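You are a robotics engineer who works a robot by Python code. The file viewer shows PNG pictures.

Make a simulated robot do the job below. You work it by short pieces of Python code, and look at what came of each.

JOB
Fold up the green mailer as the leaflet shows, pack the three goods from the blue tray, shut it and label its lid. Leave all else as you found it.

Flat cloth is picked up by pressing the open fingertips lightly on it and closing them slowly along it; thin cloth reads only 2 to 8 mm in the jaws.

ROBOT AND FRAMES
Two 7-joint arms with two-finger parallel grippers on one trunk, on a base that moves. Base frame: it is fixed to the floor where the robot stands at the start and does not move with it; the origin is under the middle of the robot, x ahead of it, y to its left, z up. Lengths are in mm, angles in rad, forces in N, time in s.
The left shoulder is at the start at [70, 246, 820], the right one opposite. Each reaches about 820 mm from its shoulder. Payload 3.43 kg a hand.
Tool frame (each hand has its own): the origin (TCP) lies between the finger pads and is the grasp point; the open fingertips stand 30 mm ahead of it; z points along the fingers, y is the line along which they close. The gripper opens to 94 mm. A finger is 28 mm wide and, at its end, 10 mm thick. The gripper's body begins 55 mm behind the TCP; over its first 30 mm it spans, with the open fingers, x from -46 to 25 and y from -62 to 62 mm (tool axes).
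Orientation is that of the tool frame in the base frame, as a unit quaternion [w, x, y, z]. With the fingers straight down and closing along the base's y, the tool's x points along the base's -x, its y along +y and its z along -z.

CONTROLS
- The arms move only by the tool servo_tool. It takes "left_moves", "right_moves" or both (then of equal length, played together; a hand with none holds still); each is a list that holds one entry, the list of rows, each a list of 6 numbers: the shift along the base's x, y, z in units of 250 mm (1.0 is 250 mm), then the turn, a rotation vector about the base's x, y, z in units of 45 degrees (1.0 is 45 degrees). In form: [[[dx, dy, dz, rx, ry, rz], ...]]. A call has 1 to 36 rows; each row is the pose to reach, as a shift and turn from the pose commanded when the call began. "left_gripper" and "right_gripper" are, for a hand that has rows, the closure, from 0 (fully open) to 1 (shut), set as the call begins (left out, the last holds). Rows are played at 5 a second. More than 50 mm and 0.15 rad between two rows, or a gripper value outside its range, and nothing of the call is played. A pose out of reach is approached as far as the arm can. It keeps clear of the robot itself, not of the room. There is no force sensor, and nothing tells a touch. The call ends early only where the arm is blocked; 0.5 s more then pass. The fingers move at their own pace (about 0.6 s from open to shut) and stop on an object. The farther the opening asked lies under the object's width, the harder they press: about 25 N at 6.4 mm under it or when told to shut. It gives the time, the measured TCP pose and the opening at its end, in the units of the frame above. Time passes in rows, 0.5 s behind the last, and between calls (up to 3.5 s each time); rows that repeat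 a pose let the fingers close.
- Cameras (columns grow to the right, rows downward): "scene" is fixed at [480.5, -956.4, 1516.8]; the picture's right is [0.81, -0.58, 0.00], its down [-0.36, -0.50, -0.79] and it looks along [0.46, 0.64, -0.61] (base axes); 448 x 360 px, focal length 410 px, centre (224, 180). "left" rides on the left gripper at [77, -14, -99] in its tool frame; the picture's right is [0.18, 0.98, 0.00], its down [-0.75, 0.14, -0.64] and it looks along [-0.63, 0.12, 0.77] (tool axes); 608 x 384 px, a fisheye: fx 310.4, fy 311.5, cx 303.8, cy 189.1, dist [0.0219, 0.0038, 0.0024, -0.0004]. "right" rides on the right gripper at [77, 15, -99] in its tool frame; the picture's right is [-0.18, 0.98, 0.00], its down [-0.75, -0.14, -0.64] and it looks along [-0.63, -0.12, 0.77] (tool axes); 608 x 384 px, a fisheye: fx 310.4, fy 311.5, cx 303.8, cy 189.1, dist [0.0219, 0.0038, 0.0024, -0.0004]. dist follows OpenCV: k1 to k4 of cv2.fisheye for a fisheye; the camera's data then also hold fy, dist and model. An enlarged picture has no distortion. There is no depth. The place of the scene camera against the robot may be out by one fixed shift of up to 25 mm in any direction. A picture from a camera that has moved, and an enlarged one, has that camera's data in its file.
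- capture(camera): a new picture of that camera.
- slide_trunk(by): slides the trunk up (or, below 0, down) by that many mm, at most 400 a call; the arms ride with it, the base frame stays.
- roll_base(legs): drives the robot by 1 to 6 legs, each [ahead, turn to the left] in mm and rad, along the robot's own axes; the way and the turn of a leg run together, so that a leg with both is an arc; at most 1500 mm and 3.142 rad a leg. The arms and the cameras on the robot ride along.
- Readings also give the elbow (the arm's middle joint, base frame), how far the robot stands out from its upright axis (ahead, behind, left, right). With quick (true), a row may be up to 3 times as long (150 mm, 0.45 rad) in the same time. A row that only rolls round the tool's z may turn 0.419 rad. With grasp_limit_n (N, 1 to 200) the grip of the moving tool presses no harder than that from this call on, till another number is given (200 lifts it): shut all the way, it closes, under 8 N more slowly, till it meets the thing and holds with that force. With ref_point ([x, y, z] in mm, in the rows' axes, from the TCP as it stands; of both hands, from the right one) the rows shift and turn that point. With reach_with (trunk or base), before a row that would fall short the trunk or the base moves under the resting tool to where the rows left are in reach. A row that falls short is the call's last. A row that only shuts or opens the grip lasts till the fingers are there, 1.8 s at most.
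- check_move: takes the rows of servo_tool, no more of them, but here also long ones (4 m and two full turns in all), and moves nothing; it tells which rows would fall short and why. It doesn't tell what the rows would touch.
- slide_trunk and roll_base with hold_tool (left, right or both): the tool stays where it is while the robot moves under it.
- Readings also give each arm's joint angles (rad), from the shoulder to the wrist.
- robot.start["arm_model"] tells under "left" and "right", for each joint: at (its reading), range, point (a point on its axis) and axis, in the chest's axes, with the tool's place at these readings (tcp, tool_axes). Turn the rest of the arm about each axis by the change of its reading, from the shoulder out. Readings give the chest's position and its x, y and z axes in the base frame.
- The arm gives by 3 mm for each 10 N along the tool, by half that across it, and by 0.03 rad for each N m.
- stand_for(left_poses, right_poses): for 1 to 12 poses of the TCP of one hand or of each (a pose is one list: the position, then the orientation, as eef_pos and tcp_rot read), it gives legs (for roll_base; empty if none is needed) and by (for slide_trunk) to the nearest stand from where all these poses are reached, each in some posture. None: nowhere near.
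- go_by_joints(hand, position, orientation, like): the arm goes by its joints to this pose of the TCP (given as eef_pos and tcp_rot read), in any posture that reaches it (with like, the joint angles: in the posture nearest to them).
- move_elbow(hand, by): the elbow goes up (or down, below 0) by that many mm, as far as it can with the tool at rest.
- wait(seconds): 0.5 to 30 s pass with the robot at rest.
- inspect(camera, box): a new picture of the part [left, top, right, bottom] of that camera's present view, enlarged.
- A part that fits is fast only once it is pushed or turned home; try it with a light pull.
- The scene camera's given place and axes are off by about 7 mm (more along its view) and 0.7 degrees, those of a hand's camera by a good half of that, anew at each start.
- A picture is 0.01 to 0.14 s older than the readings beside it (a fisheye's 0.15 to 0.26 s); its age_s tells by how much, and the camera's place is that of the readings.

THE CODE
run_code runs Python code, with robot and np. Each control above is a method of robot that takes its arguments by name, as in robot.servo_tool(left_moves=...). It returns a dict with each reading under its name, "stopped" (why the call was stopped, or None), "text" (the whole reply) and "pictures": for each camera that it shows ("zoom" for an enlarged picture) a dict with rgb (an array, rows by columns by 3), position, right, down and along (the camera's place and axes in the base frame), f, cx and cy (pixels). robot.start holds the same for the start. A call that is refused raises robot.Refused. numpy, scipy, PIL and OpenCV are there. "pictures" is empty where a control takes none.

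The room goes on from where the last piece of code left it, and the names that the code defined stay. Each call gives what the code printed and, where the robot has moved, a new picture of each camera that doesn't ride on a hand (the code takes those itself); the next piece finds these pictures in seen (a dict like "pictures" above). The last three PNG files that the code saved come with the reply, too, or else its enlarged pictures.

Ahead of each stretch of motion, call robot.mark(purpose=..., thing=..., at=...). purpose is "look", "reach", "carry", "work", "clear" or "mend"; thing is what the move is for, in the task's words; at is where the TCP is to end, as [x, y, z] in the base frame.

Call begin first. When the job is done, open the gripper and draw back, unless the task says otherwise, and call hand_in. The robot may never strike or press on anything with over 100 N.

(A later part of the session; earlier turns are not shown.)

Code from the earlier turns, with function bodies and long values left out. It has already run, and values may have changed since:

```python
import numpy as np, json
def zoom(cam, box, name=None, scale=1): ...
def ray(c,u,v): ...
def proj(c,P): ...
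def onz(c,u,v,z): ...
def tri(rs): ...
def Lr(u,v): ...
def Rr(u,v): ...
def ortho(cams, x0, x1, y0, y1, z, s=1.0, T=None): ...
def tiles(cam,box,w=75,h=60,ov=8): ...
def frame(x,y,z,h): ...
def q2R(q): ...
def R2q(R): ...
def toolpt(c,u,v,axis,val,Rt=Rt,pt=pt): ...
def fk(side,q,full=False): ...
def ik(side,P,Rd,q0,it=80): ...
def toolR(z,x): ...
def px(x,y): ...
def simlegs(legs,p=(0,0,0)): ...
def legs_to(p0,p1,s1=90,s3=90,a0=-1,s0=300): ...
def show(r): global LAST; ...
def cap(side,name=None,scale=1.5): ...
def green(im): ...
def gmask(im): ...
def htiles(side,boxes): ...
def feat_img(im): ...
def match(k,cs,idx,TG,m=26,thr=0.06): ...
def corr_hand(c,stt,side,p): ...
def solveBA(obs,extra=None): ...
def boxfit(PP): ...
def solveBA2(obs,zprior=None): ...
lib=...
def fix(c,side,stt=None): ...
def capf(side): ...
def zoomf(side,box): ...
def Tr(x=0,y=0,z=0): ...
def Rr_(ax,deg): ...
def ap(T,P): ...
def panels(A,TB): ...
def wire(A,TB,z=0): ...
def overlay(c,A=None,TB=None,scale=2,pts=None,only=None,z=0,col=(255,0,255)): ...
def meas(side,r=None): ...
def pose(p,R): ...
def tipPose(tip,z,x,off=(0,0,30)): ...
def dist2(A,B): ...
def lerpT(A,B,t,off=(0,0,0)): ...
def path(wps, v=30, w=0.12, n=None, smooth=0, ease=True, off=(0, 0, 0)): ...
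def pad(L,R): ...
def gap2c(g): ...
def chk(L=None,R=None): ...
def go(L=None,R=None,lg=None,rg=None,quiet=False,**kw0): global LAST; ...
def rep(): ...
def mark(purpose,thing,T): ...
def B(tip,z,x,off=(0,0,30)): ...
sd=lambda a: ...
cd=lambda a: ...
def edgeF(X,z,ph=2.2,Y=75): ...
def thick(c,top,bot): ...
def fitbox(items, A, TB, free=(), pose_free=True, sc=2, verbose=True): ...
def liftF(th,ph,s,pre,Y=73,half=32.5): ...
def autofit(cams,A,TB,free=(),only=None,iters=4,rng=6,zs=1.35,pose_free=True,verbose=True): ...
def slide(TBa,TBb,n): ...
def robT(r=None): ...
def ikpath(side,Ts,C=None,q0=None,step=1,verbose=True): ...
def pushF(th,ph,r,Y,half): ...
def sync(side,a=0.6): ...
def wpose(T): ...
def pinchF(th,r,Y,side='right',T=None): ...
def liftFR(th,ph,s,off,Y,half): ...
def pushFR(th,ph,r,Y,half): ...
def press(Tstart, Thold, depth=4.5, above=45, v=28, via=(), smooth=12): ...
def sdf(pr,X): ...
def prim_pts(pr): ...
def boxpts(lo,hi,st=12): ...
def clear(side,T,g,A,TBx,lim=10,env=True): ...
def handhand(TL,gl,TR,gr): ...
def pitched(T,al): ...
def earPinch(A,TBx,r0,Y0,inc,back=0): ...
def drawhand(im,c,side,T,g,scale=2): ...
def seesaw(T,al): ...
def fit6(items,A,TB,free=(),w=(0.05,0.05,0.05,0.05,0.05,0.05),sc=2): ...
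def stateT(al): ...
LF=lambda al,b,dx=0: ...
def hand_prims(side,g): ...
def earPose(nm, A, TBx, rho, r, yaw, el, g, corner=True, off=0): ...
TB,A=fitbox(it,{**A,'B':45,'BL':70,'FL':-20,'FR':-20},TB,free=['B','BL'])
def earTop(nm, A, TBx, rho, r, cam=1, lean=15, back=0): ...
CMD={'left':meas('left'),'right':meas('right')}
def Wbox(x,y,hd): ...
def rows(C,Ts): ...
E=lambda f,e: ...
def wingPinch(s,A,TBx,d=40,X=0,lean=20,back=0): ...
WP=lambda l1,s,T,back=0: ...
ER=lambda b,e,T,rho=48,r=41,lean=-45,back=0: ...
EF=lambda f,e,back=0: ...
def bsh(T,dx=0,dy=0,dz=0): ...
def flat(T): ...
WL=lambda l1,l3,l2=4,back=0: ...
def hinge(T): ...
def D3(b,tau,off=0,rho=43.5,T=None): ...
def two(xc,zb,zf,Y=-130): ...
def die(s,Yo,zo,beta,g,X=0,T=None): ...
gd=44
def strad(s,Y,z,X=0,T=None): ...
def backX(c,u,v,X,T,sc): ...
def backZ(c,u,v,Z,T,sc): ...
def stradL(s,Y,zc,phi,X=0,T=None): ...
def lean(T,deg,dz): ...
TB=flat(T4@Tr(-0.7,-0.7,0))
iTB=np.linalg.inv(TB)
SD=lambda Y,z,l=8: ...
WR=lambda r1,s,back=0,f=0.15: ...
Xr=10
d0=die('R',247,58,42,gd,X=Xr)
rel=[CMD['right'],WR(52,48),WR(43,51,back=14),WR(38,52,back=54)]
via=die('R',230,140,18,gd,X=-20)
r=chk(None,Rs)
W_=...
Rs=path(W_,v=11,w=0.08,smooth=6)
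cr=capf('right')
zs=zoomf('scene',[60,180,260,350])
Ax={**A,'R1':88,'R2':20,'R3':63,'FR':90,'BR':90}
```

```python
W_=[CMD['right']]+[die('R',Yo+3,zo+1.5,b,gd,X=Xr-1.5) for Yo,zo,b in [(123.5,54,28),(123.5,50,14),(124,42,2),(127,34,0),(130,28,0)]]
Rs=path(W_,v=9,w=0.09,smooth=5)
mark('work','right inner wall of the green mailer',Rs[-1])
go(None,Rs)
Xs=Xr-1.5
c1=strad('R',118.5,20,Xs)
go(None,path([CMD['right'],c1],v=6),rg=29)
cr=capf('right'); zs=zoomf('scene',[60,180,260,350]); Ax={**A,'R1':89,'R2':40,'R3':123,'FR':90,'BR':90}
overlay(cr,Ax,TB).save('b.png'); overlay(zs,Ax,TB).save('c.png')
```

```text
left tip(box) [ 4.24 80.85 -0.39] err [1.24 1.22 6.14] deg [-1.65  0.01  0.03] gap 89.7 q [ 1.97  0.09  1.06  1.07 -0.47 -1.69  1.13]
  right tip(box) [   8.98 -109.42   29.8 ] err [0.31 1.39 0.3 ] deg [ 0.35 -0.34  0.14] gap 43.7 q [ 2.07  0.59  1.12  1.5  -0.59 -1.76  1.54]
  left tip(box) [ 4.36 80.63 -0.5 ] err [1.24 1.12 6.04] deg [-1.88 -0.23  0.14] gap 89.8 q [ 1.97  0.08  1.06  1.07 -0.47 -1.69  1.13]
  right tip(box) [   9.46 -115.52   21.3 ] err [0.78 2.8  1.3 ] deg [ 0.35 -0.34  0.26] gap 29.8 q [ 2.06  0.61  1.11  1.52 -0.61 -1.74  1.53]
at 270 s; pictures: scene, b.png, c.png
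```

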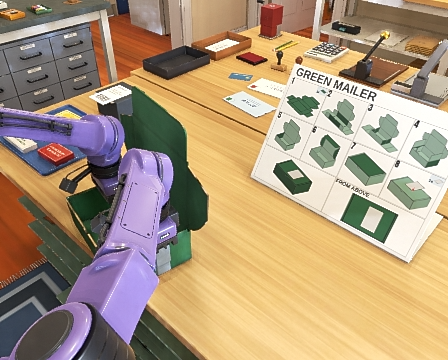

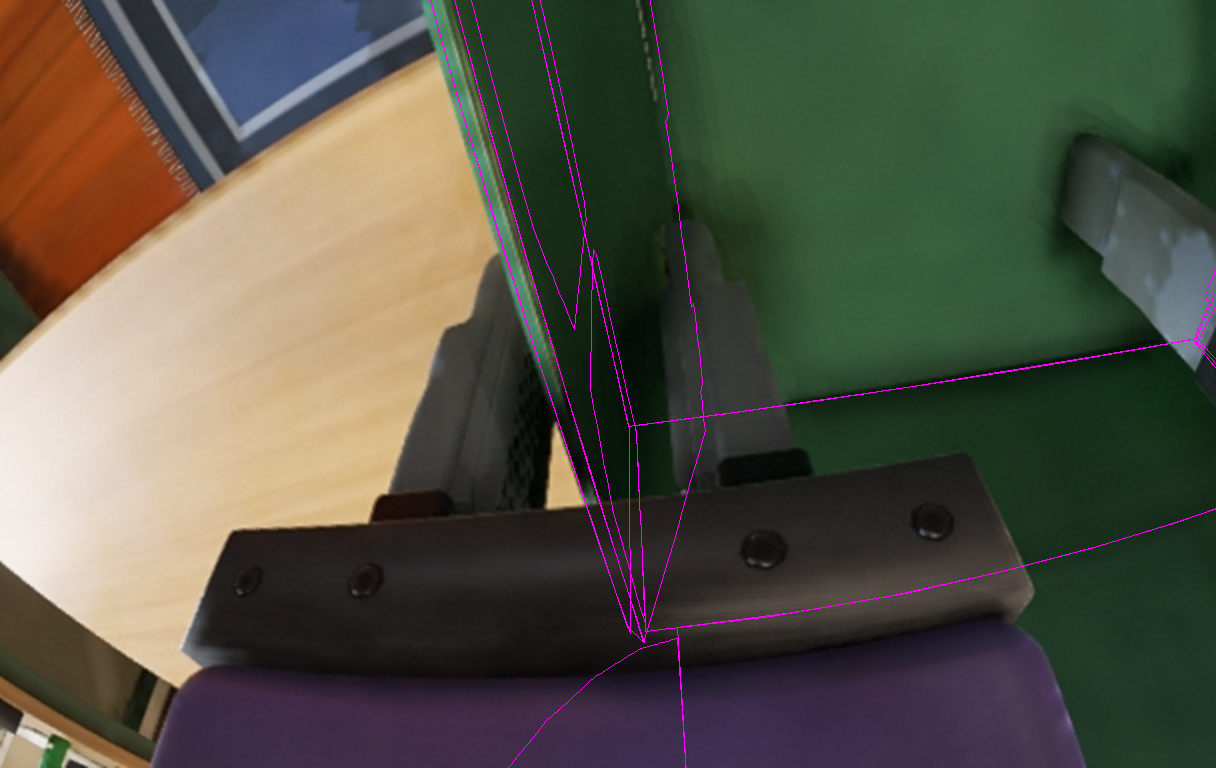

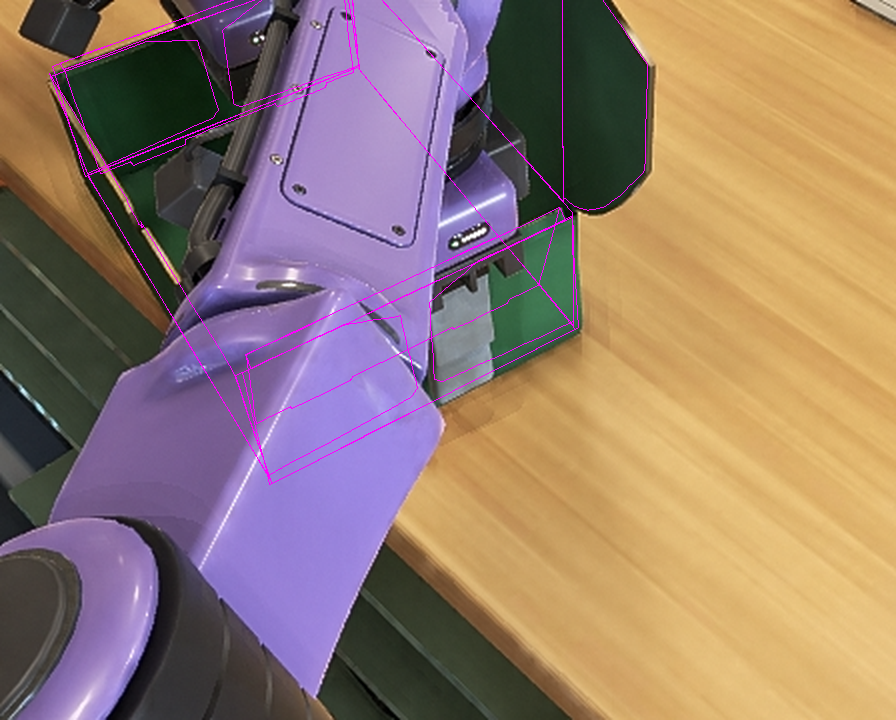

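```python
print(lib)
sc=capf('scene') if True else None
```

```text
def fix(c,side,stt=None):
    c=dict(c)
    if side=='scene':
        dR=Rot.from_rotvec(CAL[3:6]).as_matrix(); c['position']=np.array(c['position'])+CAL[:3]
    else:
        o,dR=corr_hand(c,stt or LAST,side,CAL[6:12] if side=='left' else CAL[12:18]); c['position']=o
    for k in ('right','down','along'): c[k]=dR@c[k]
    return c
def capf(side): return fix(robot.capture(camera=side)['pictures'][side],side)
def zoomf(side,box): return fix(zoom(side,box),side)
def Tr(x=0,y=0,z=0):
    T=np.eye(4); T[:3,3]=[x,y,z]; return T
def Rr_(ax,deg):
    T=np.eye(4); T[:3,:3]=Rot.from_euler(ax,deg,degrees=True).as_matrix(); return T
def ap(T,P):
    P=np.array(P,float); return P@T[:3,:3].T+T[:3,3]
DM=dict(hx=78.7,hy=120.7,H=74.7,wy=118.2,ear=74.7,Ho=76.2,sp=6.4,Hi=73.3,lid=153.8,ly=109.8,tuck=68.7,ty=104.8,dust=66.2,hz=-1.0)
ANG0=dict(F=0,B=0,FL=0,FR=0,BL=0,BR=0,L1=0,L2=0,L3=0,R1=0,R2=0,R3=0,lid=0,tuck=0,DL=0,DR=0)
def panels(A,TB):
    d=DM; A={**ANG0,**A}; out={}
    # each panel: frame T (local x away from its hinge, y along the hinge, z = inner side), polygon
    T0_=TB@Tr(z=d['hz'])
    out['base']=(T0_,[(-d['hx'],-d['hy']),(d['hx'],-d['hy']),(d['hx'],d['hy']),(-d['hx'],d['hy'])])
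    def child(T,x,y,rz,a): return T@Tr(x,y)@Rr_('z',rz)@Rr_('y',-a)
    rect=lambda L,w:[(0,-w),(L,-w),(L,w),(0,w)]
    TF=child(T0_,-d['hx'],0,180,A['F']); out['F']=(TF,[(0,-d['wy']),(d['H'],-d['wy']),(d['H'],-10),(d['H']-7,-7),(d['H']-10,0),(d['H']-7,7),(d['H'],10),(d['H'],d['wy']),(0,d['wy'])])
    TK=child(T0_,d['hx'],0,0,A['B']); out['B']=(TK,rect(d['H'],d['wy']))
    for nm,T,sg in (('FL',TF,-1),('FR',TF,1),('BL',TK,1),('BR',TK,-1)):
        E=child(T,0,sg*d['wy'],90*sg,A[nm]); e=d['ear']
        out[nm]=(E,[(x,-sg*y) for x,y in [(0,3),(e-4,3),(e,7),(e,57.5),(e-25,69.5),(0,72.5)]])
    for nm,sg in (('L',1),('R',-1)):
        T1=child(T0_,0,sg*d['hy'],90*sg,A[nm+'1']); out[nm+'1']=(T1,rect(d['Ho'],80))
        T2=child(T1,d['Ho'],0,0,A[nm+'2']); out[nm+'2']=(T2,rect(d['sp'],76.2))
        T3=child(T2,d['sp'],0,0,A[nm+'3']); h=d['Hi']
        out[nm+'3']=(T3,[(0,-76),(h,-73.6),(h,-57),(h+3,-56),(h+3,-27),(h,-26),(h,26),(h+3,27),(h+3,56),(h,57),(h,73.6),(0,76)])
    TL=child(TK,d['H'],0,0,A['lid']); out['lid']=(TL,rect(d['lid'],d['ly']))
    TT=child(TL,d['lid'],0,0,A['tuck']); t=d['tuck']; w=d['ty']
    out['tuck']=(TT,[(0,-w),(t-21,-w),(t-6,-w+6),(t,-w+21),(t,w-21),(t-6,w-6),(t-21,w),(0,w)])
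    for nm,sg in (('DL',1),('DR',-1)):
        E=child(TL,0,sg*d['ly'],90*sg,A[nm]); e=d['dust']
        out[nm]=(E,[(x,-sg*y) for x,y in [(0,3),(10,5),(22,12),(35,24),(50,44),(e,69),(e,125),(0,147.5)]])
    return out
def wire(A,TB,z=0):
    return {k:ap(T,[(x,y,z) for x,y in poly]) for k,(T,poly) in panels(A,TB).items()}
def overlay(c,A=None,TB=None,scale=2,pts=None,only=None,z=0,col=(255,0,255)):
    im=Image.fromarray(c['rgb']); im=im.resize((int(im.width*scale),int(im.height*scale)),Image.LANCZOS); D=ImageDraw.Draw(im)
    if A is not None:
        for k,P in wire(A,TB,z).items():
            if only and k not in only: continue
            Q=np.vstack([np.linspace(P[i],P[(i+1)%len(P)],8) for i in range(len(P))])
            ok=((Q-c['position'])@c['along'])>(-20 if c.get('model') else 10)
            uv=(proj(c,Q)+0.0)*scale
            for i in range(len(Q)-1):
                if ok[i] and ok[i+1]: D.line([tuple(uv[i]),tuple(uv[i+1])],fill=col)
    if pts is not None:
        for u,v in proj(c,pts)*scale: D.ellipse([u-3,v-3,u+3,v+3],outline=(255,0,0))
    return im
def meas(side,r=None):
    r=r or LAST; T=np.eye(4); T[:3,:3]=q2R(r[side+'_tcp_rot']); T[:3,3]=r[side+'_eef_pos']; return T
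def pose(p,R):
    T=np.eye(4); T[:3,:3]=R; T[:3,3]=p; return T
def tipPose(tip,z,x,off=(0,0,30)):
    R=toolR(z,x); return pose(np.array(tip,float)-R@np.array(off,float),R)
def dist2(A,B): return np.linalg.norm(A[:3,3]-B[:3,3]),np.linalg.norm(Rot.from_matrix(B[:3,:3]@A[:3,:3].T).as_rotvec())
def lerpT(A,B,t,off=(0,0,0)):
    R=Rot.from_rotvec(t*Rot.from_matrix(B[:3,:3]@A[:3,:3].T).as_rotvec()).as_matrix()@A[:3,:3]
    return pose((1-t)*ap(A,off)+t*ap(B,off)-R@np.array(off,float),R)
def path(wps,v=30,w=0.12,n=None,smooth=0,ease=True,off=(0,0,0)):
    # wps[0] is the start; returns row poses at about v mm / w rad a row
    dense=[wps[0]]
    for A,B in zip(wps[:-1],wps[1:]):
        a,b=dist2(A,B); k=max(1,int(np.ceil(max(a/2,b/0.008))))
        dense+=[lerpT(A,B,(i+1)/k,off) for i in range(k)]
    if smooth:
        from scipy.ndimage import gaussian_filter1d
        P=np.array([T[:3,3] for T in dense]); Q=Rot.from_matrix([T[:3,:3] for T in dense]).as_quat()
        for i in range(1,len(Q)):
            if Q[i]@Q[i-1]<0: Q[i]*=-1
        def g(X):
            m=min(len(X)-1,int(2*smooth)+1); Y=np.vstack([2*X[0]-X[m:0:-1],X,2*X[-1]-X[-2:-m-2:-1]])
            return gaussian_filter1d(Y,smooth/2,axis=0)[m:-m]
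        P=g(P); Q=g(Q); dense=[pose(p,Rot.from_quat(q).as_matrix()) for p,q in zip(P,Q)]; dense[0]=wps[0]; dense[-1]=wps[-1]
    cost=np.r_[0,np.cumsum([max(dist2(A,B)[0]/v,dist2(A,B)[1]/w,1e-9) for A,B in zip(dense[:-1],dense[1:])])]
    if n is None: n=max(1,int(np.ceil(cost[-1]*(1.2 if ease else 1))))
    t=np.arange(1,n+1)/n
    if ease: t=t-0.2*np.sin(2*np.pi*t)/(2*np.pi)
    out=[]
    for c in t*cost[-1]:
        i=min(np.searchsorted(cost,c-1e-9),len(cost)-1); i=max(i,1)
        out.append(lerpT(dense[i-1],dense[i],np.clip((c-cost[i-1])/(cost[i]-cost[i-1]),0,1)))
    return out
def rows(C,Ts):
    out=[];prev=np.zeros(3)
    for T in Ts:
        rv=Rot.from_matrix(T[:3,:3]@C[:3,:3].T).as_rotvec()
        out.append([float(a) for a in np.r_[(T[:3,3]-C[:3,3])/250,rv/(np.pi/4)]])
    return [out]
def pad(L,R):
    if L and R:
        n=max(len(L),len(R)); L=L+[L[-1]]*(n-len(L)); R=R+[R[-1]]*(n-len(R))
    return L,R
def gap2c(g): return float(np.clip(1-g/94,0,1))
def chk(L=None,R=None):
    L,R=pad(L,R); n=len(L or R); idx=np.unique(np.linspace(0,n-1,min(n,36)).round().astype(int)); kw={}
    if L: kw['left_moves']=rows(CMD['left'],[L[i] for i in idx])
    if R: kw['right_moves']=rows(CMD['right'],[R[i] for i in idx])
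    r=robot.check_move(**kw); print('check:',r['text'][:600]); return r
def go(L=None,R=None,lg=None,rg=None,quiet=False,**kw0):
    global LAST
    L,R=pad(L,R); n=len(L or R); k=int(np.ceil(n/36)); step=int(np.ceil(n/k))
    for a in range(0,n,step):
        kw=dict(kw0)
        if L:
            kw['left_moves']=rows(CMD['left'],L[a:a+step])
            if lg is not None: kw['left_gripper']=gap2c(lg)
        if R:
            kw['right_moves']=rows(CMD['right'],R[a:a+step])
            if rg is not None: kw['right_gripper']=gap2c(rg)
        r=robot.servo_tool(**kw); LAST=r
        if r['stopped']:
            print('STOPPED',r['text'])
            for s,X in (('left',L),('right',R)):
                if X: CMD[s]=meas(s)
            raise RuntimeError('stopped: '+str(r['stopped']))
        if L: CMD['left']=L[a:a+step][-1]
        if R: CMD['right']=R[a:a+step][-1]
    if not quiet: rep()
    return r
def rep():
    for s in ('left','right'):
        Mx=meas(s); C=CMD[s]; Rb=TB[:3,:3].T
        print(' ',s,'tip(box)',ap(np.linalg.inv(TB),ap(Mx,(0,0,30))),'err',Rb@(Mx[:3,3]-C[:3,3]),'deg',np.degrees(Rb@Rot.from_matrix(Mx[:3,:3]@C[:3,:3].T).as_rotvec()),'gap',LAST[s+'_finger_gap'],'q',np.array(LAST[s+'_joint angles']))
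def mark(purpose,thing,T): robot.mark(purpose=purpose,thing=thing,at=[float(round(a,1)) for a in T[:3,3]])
at 270 s; pictures: none, as the robot has not moved
```

```python
A.update(R1=90,R2=88,R3=75)
cs=zoomf('scene',[130,130,280,260]); cr=capf('right'); cl=capf('left')
overlay(cs,None,None,scale=1).save('a.png'); overlay(cr,None,None,scale=1.6).save('b.png'); overlay(cl,None,None,scale=1.6).save('c.png')
rep()
```

```text
left tip(box) [ 4.36 80.63 -0.5 ] err [1.24 1.12 6.04] deg [-1.88 -0.23  0.14] gap 89.8 q [ 1.97  0.08  1.06  1.07 -0.47 -1.69  1.13]
  right tip(box) [   9.46 -115.52   21.3 ] err [0.78 2.8  1.3 ] deg [ 0.35 -0.34  0.26] gap 29.8 q [ 2.06  0.61  1.11  1.52 -0.61 -1.74  1.53]
at 270 s; pictures: a.png, b.png, c.png
```

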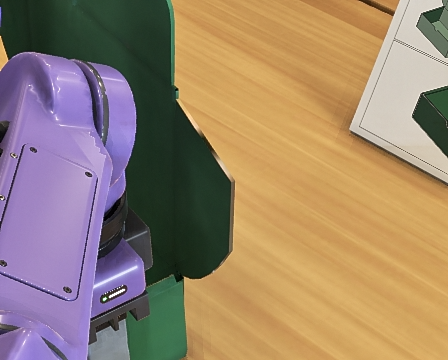

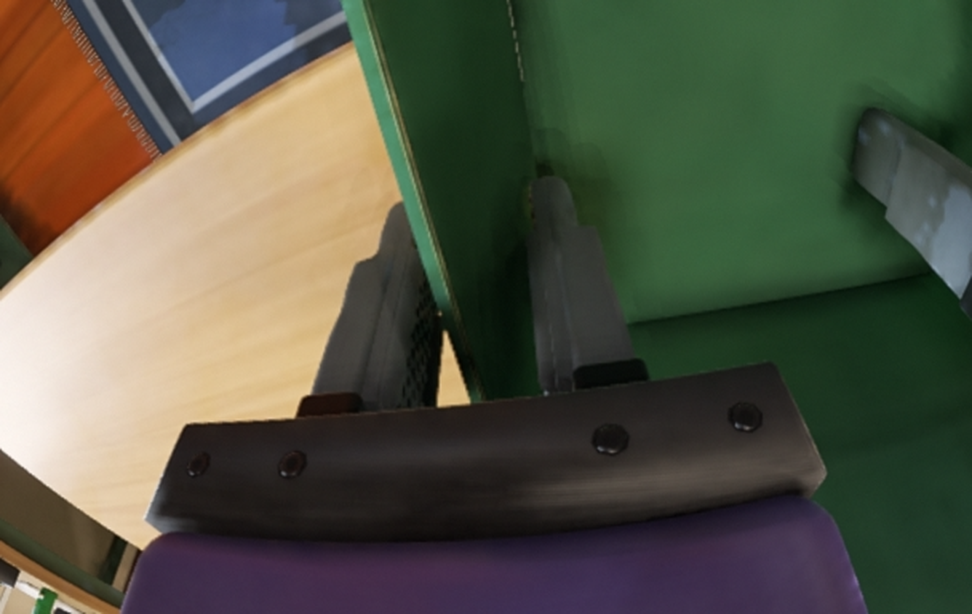

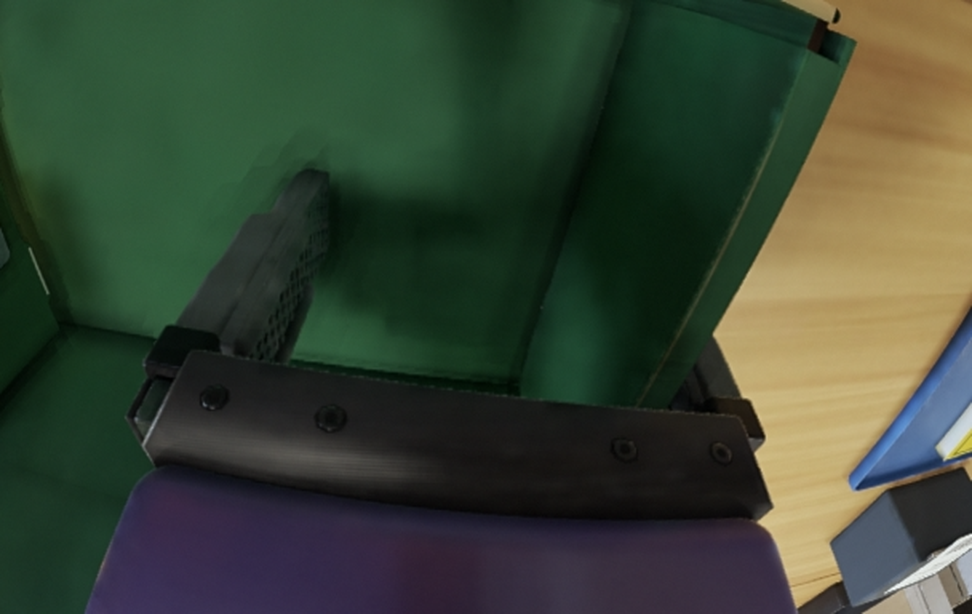

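```python
T1=strad('R',119.5,9,Xs)
mark('work','right inner wall of the mailer',T1)
go(R=path([CMD['right'],T1],v=3),rg=20)
cr=capf('right'); z=zoomf('right',[200,0,400,160])
overlay(cr,None,None,scale=1.6).save('a.png'); overlay(z,None,None,scale=1.5).save('b.png')
```

```text
left tip(box) [ 4.37 79.43  1.2 ] err [ 1.26 -0.08  7.74] deg [-1.88 -0.23  0.14] gap 89.7 q [ 1.97  0.08  1.06  1.07 -0.47 -1.69  1.13]
  right tip(box) [   9.13 -116.24   10.1 ] err [0.39 2.9  1.1 ] deg [ 0.69 -0.45  0.26] gap 20.6 q [ 2.04  0.62  1.12  1.54 -0.65 -1.71  1.53]
at 272 s; pictures: scene, a.png, b.png
```

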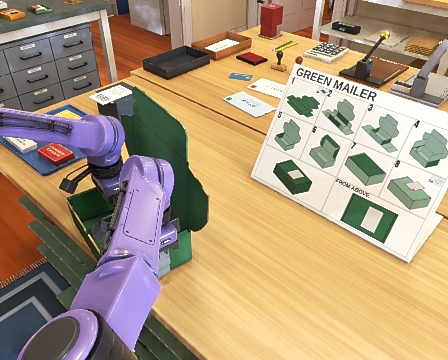

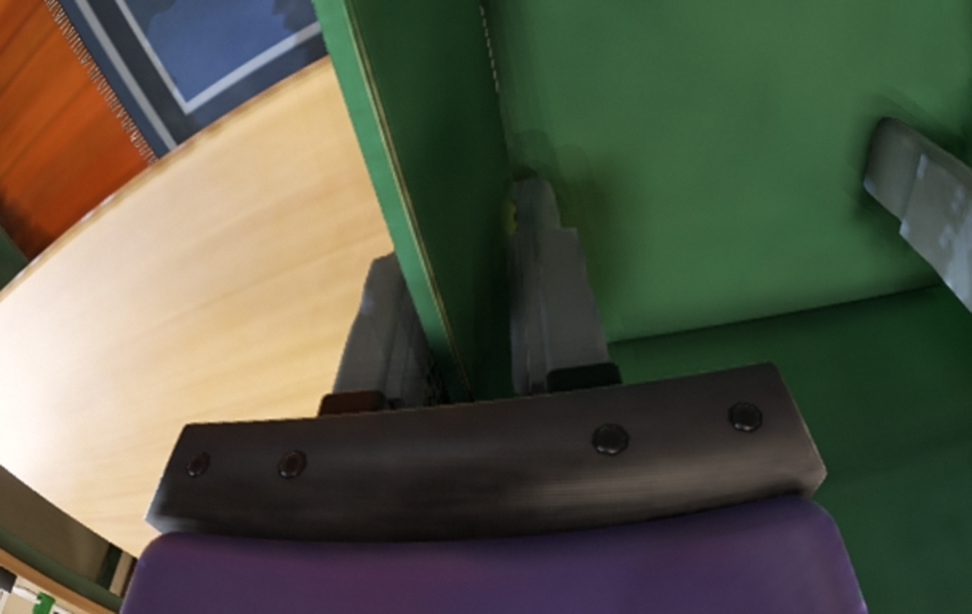

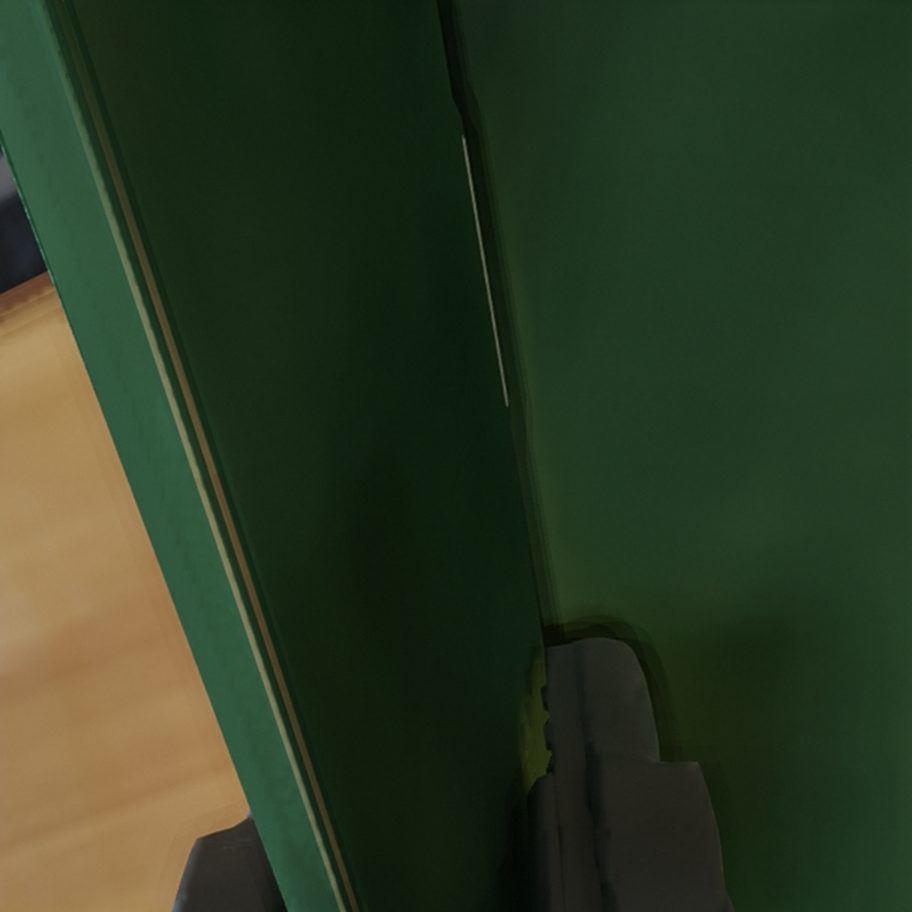

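```python
T1=strad('R',120,8,Xs)
go(R=[T1,T1,T1],rg=0)
cr=capf('right'); z=zoomf('right',[200,0,400,160])
overlay(cr,None,None,scale=1.6).save('a.png'); overlay(z,None,None,scale=1.5).save('b.png')
```

```text
left tip(box) [ 4.37 79.35  1.31] err [ 1.26 -0.28  7.84] deg [-1.65 -0.22  0.02] gap 89.9 q [ 1.97  0.08  1.06  1.07 -0.47 -1.69  1.13]
  right tip(box) [   9.66 -120.68    8.2 ] err [ 1.04 -0.8   0.2 ] deg [ 0.23 -0.23  0.48] gap 14.0 q [ 2.04  0.62  1.12  1.54 -0.65 -1.72  1.53]
at 273 s; pictures: scene, a.png, b.png
```

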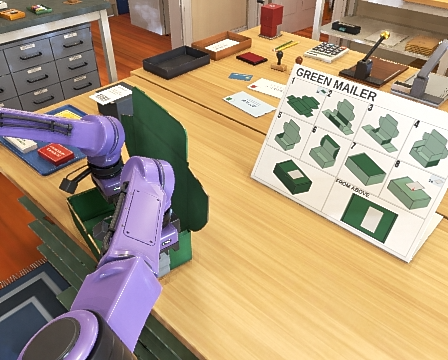

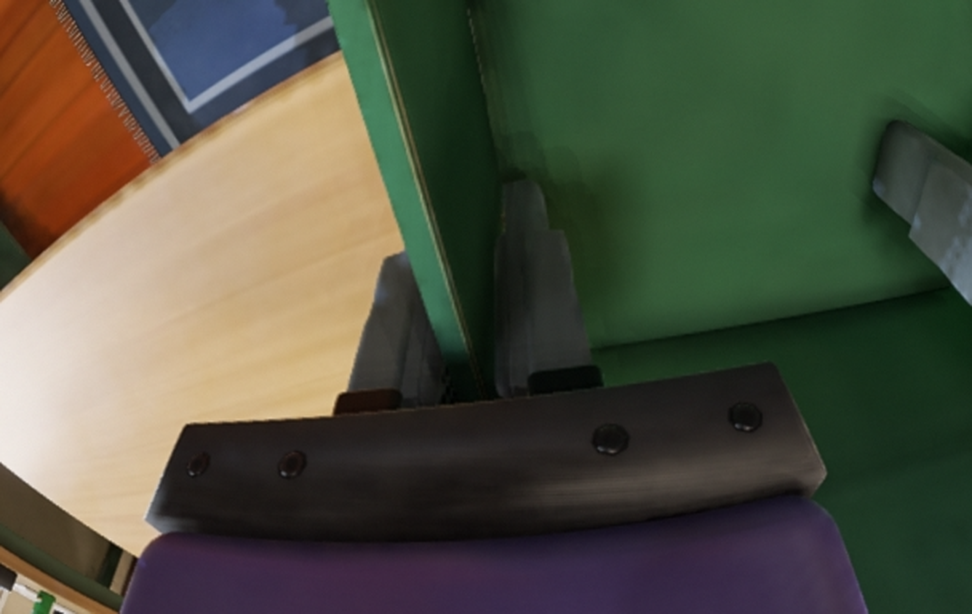

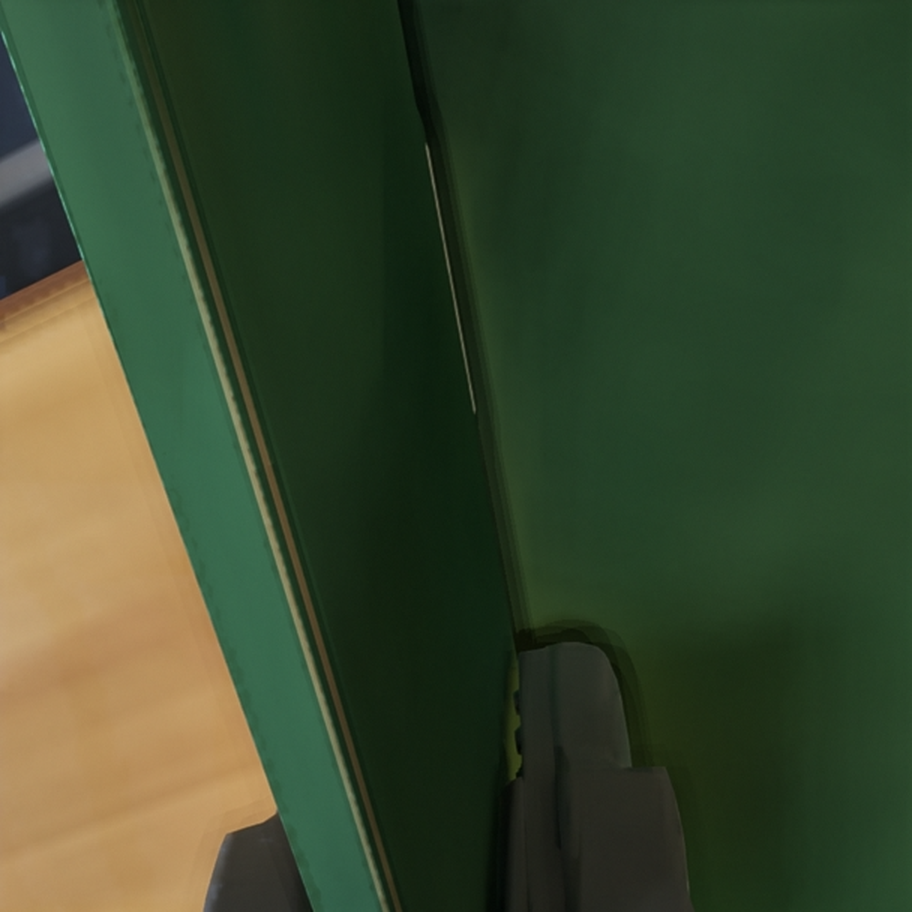

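```python
z=zoomf('right',[255,5,345,95])
def bright(c,g=2.5,gam=0.7):
    x=(np.clip(c['rgb']/255.0*g,0,1)**gam*255).astype(np.uint8); d=dict(c); d['rgb']=x; return d
overlay(bright(z,3),None,None,scale=1.5).save('a.png')
z2=zoomf('left',[0,130,90,220])
overlay(bright(z2,3),None,None,scale=1.5).save('b.png')
```

```text
at 274 s; pictures: a.png, b.png
```

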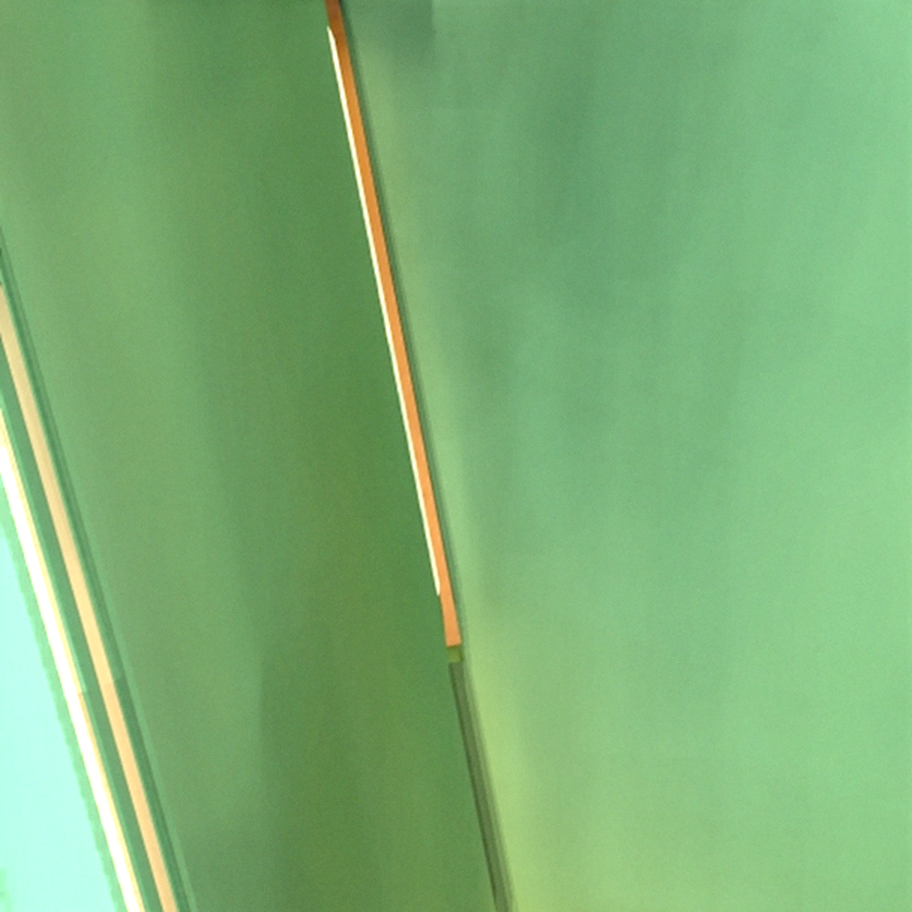

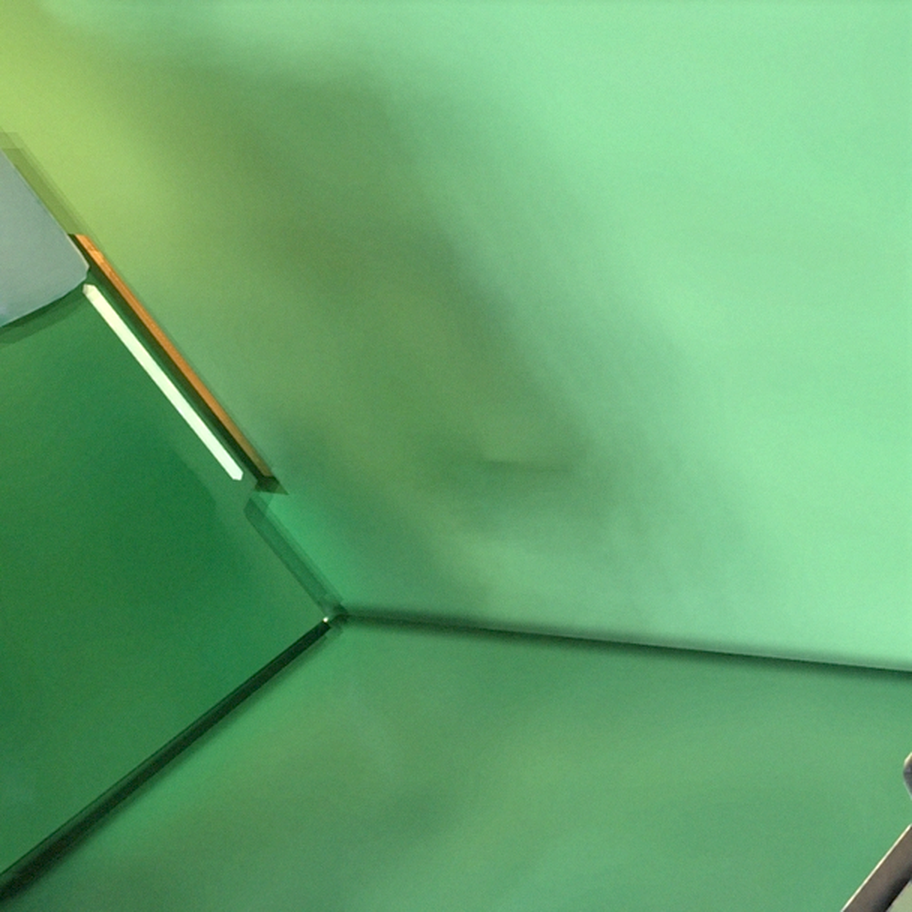

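```python
Yc=120.3
wps=[CMD['right'],stradL('R',Yc,56,6,Xs),stradL('R',Yc,54.5,16,Xs),stradL('R',Yc,54.5,26,Xs)]
P=path(wps,v=3,w=0.05,off=(0,0,-22))
print(len(P)); chk(R=P)
print([round(handhand(CMD['left'],90,T,14)) for T in P[::3]])
```

```text
11
check: every row is in reach
[75, 76, 80, 82]
at 274 s; pictures: scene
```

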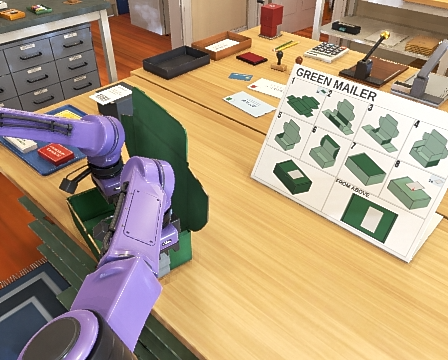

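```python
mark('work','right inner wall of the mailer',P[-1])
go(R=P,rg=0,grasp_limit_n=8)
cr=capf('right'); z=zoomf('right',[230,5,400,175]); z2=zoomf('left',[0,100,120,220])
overlay(cr,None,None,scale=1.6).save('a.png'); overlay(bright(z,3),None,None,scale=1.2).save('b.png'); overlay(bright(z2,3),None,None,scale=1.2).save('c.png')
```

```text
left tip(box) [ 4.51 79.66  1.41] err [1.45 0.02 7.94] deg [-1.65 -0.11  0.14] gap 89.9 q [ 1.97  0.08  1.06  1.07 -0.48 -1.68  1.13]
  right tip(box) [  31.71 -119.16    8.37] err [1.18 1.03 0.97] deg [0.07 1.63 0.38] gap 13.3 q [ 2.1   0.72  1.07  1.84 -1.21 -1.45  1.72]
at 276 s; pictures: scene, a.png, b.png, c.png
```

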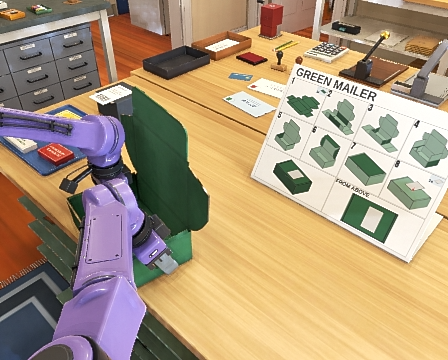

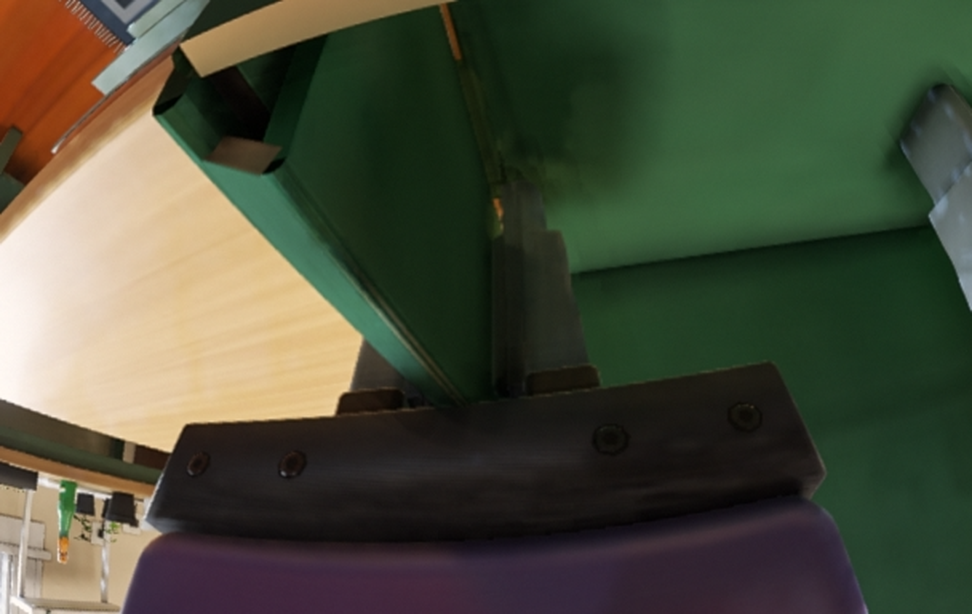

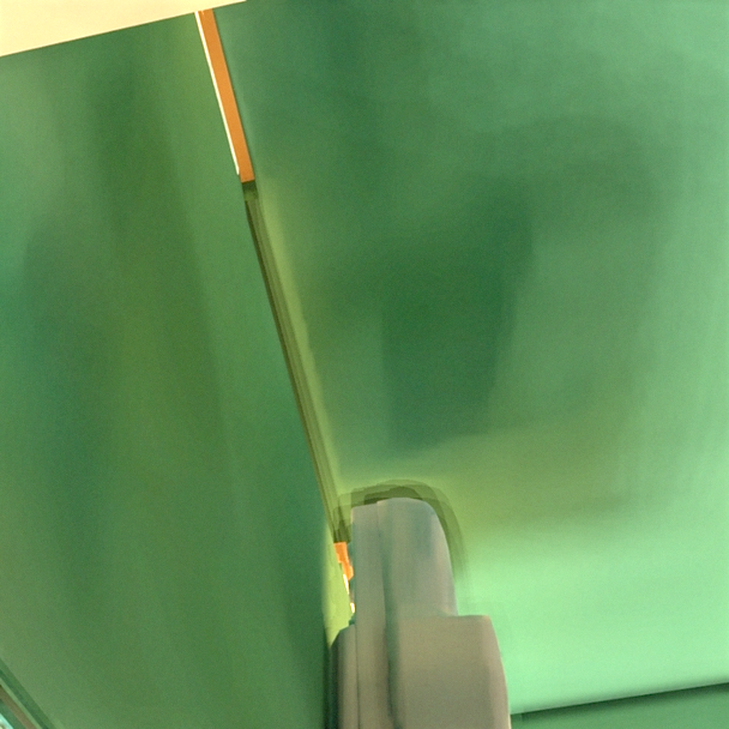

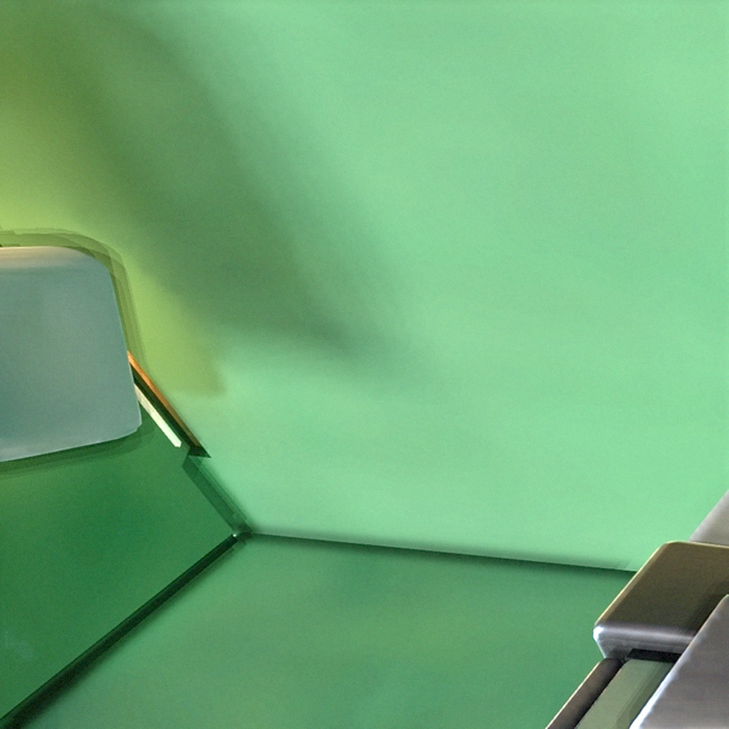

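```python
T26=CMD['right']
P=[lean(T26,5*t,-7*t) for t in (0.25,0.5,0.75,1)]
go(R=P)
cr=capf('right'); z=zoomf('right',[230,5,400,175]); z2=zoomf('left',[0,100,120,220])
overlay(cr,None,None,scale=1.6).save('a.png'); overlay(bright(z,3),None,None,scale=1.2).save('b.png'); overlay(bright(z2,3),None,None,scale=1.2).save('c.png')
```

```text
left tip(box) [ 4.41 79.55  1.41] err [ 1.36 -0.08  7.94] deg [-1.65 -0.11  0.14] gap 89.7 q [ 1.97  0.08  1.05  1.07 -0.48 -1.68  1.13]
  right tip(box) [  35.97 -120.76    9.81] err [ 3.2  -0.55  8.27] deg [0.17 1.82 0.05] gap 13.9 q [ 2.1   0.74  1.07  1.89 -1.32 -1.43  1.78]
at 277 s; pictures: scene, a.png, b.png, c.png
```

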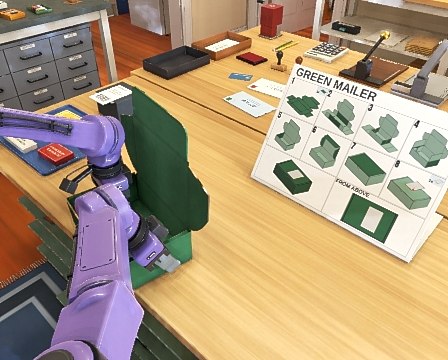

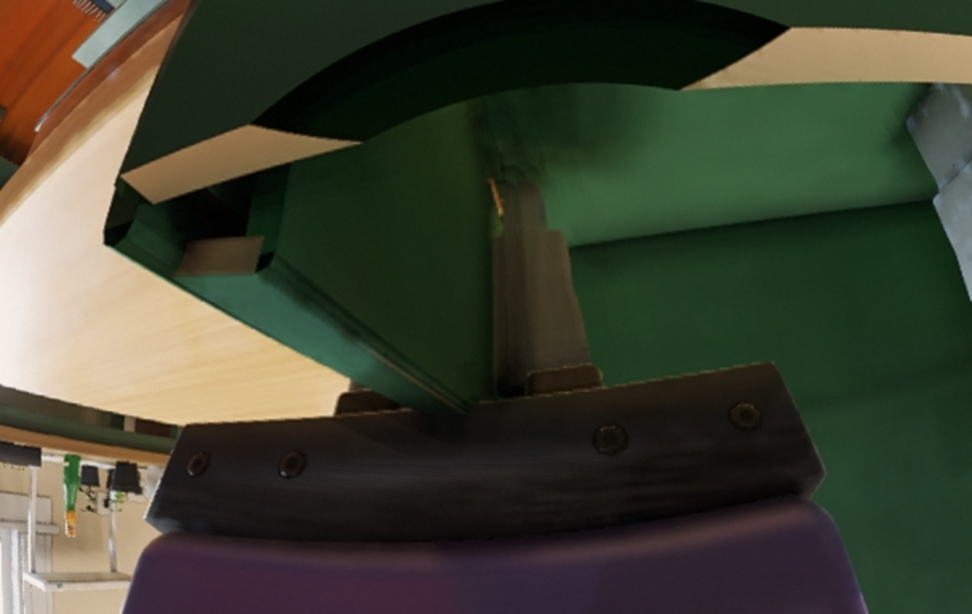

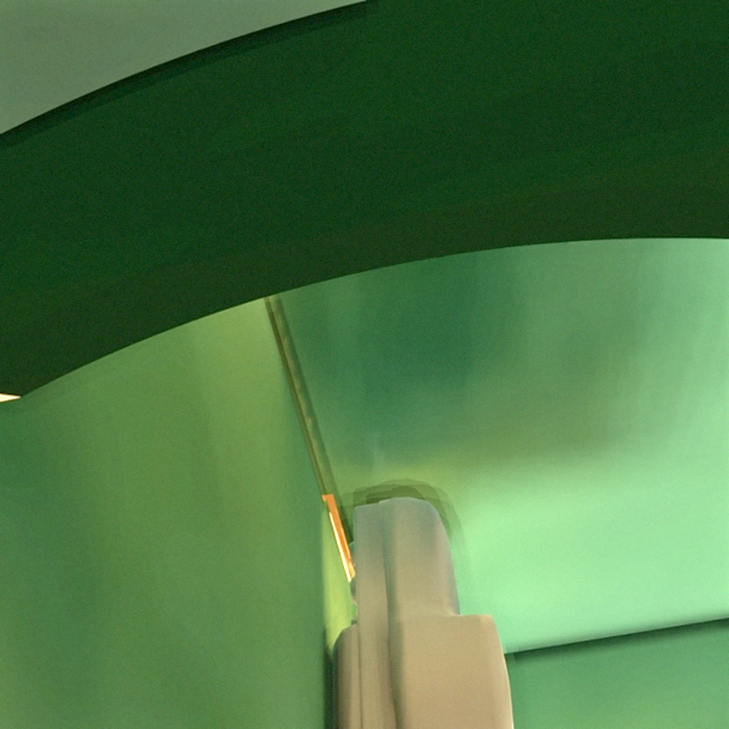

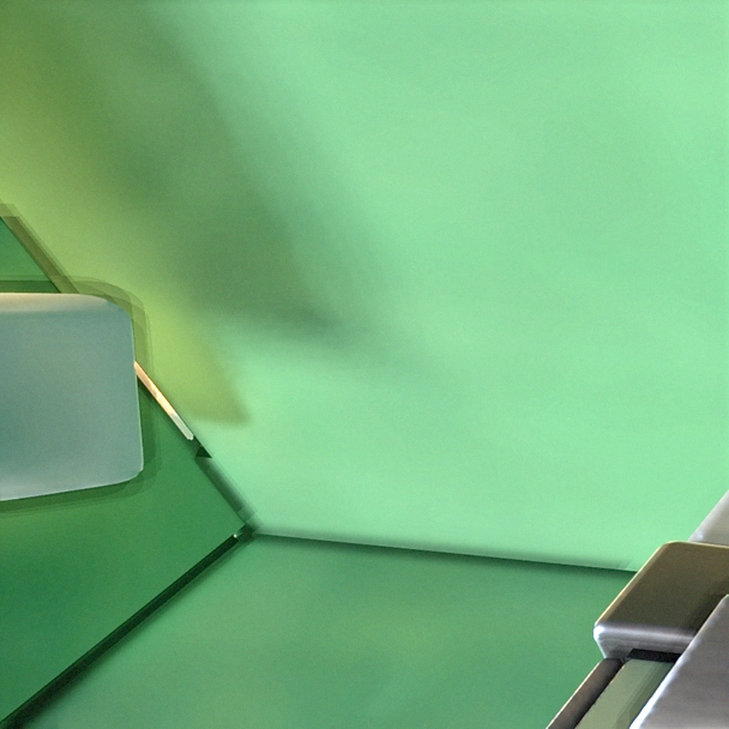

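```python
print(ap(iTB,cr['position']))
A.update(R1=90,R2=88,R3=92)
print(clear('right',meas('right'),14,A,TB,8))
z2=zoomf('left',[10,150,55,195])
overlay(bright(z2,3),None,None,scale=1.3).save('a.png')
z=zoomf('right',[285,95,335,145])
overlay(bright(z,3),None,None,scale=1.3).save('b.png')
z=zoomf('scene',[110,225,200,295])
overlay(z,None,None,scale=2).save('c.png')
```

```text
[ -93.48 -104.1    83.54]
{'f+|base': 4, 'f+|BR': 6, 'f+|R1': 5, 'f+|R3': -1, 'f+|table': 6, 'f+|R2': -1, 'carr|R1': 7, 'carr|R2': 1, 'carr|R3': 1, 'f-|base': 7, 'f-|BR': 2, 'f-|R1': 6, 'f-|table': 6, 'f-|FR': 2, 'f-|R2': 6, 'carr|FR': 6, 'body|FR': 2, 'body|R1': -3, 'body|R2': -3, 'body|R3': -3}
at 277 s; pictures: a.png, b.png, c.png
```

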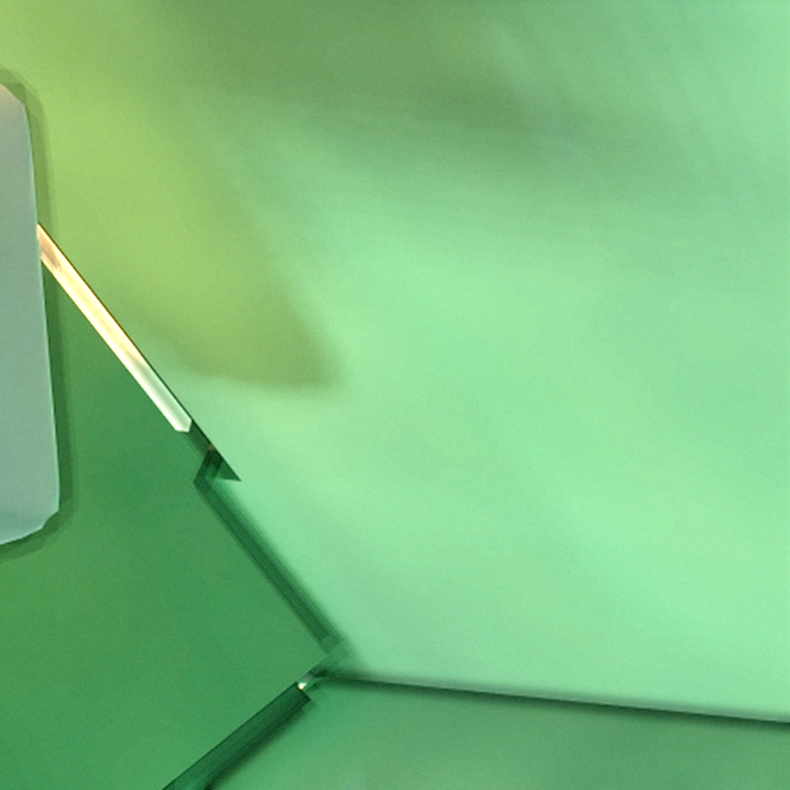

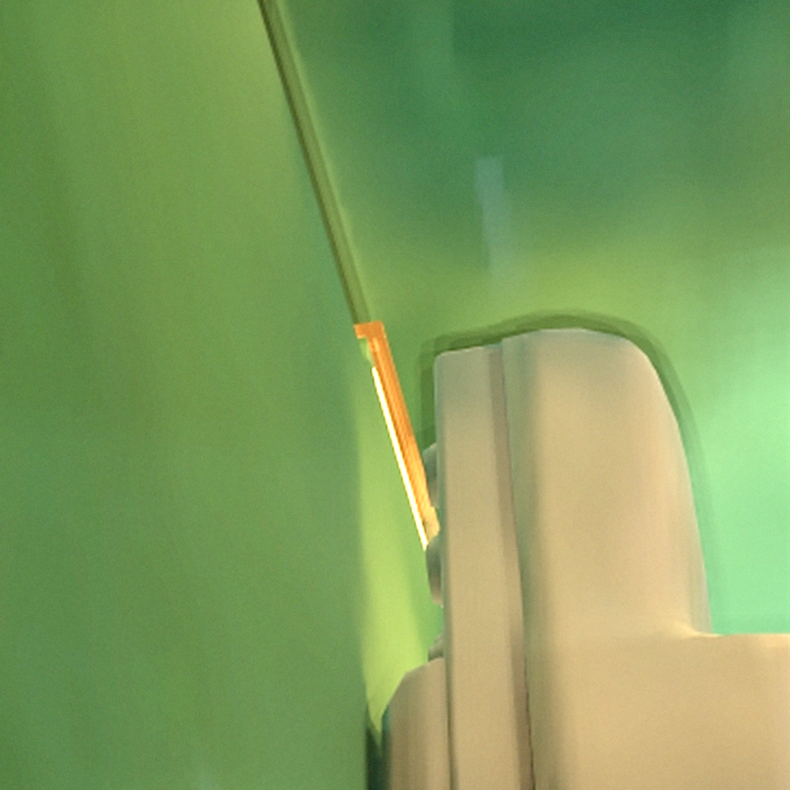

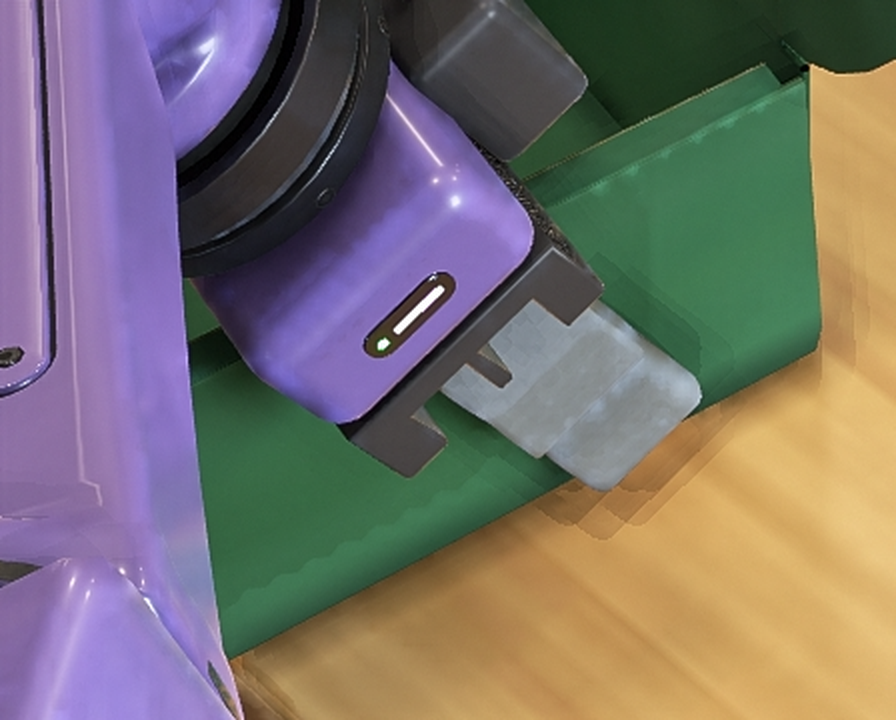

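```python
P=[lean(T26,5+2*t,-7-6*t) for t in (0.33,0.66,1)]
go(R=P)
z2=zoomf('left',[10,150,55,195])
overlay(bright(z2,3),None,None,scale=1.3).save('a.png')
z=zoomf('right',[285,95,335,145])
overlay(bright(z,3),None,None,scale=1.3).save('b.png')
cr=capf('right');overlay(cr,None,None,scale=1.6).save('c.png')
```

```text
left tip(box) [ 4.37 79.55  1.41] err [ 1.26 -0.08  7.94] deg [-1.65 -0.23  0.14] gap 89.7 q [ 1.97  0.08  1.05  1.07 -0.48 -1.68  1.13]
  right tip(box) [  36.6  -120.57    9.99] err [ 3.5  -0.45 14.27] deg [ 0.46  3.1  -0.1 ] gap 14.0 q [ 2.1   0.74  1.07  1.9  -1.35 -1.42  1.79]
at 278 s; pictures: scene, a.png, b.png, c.png
```

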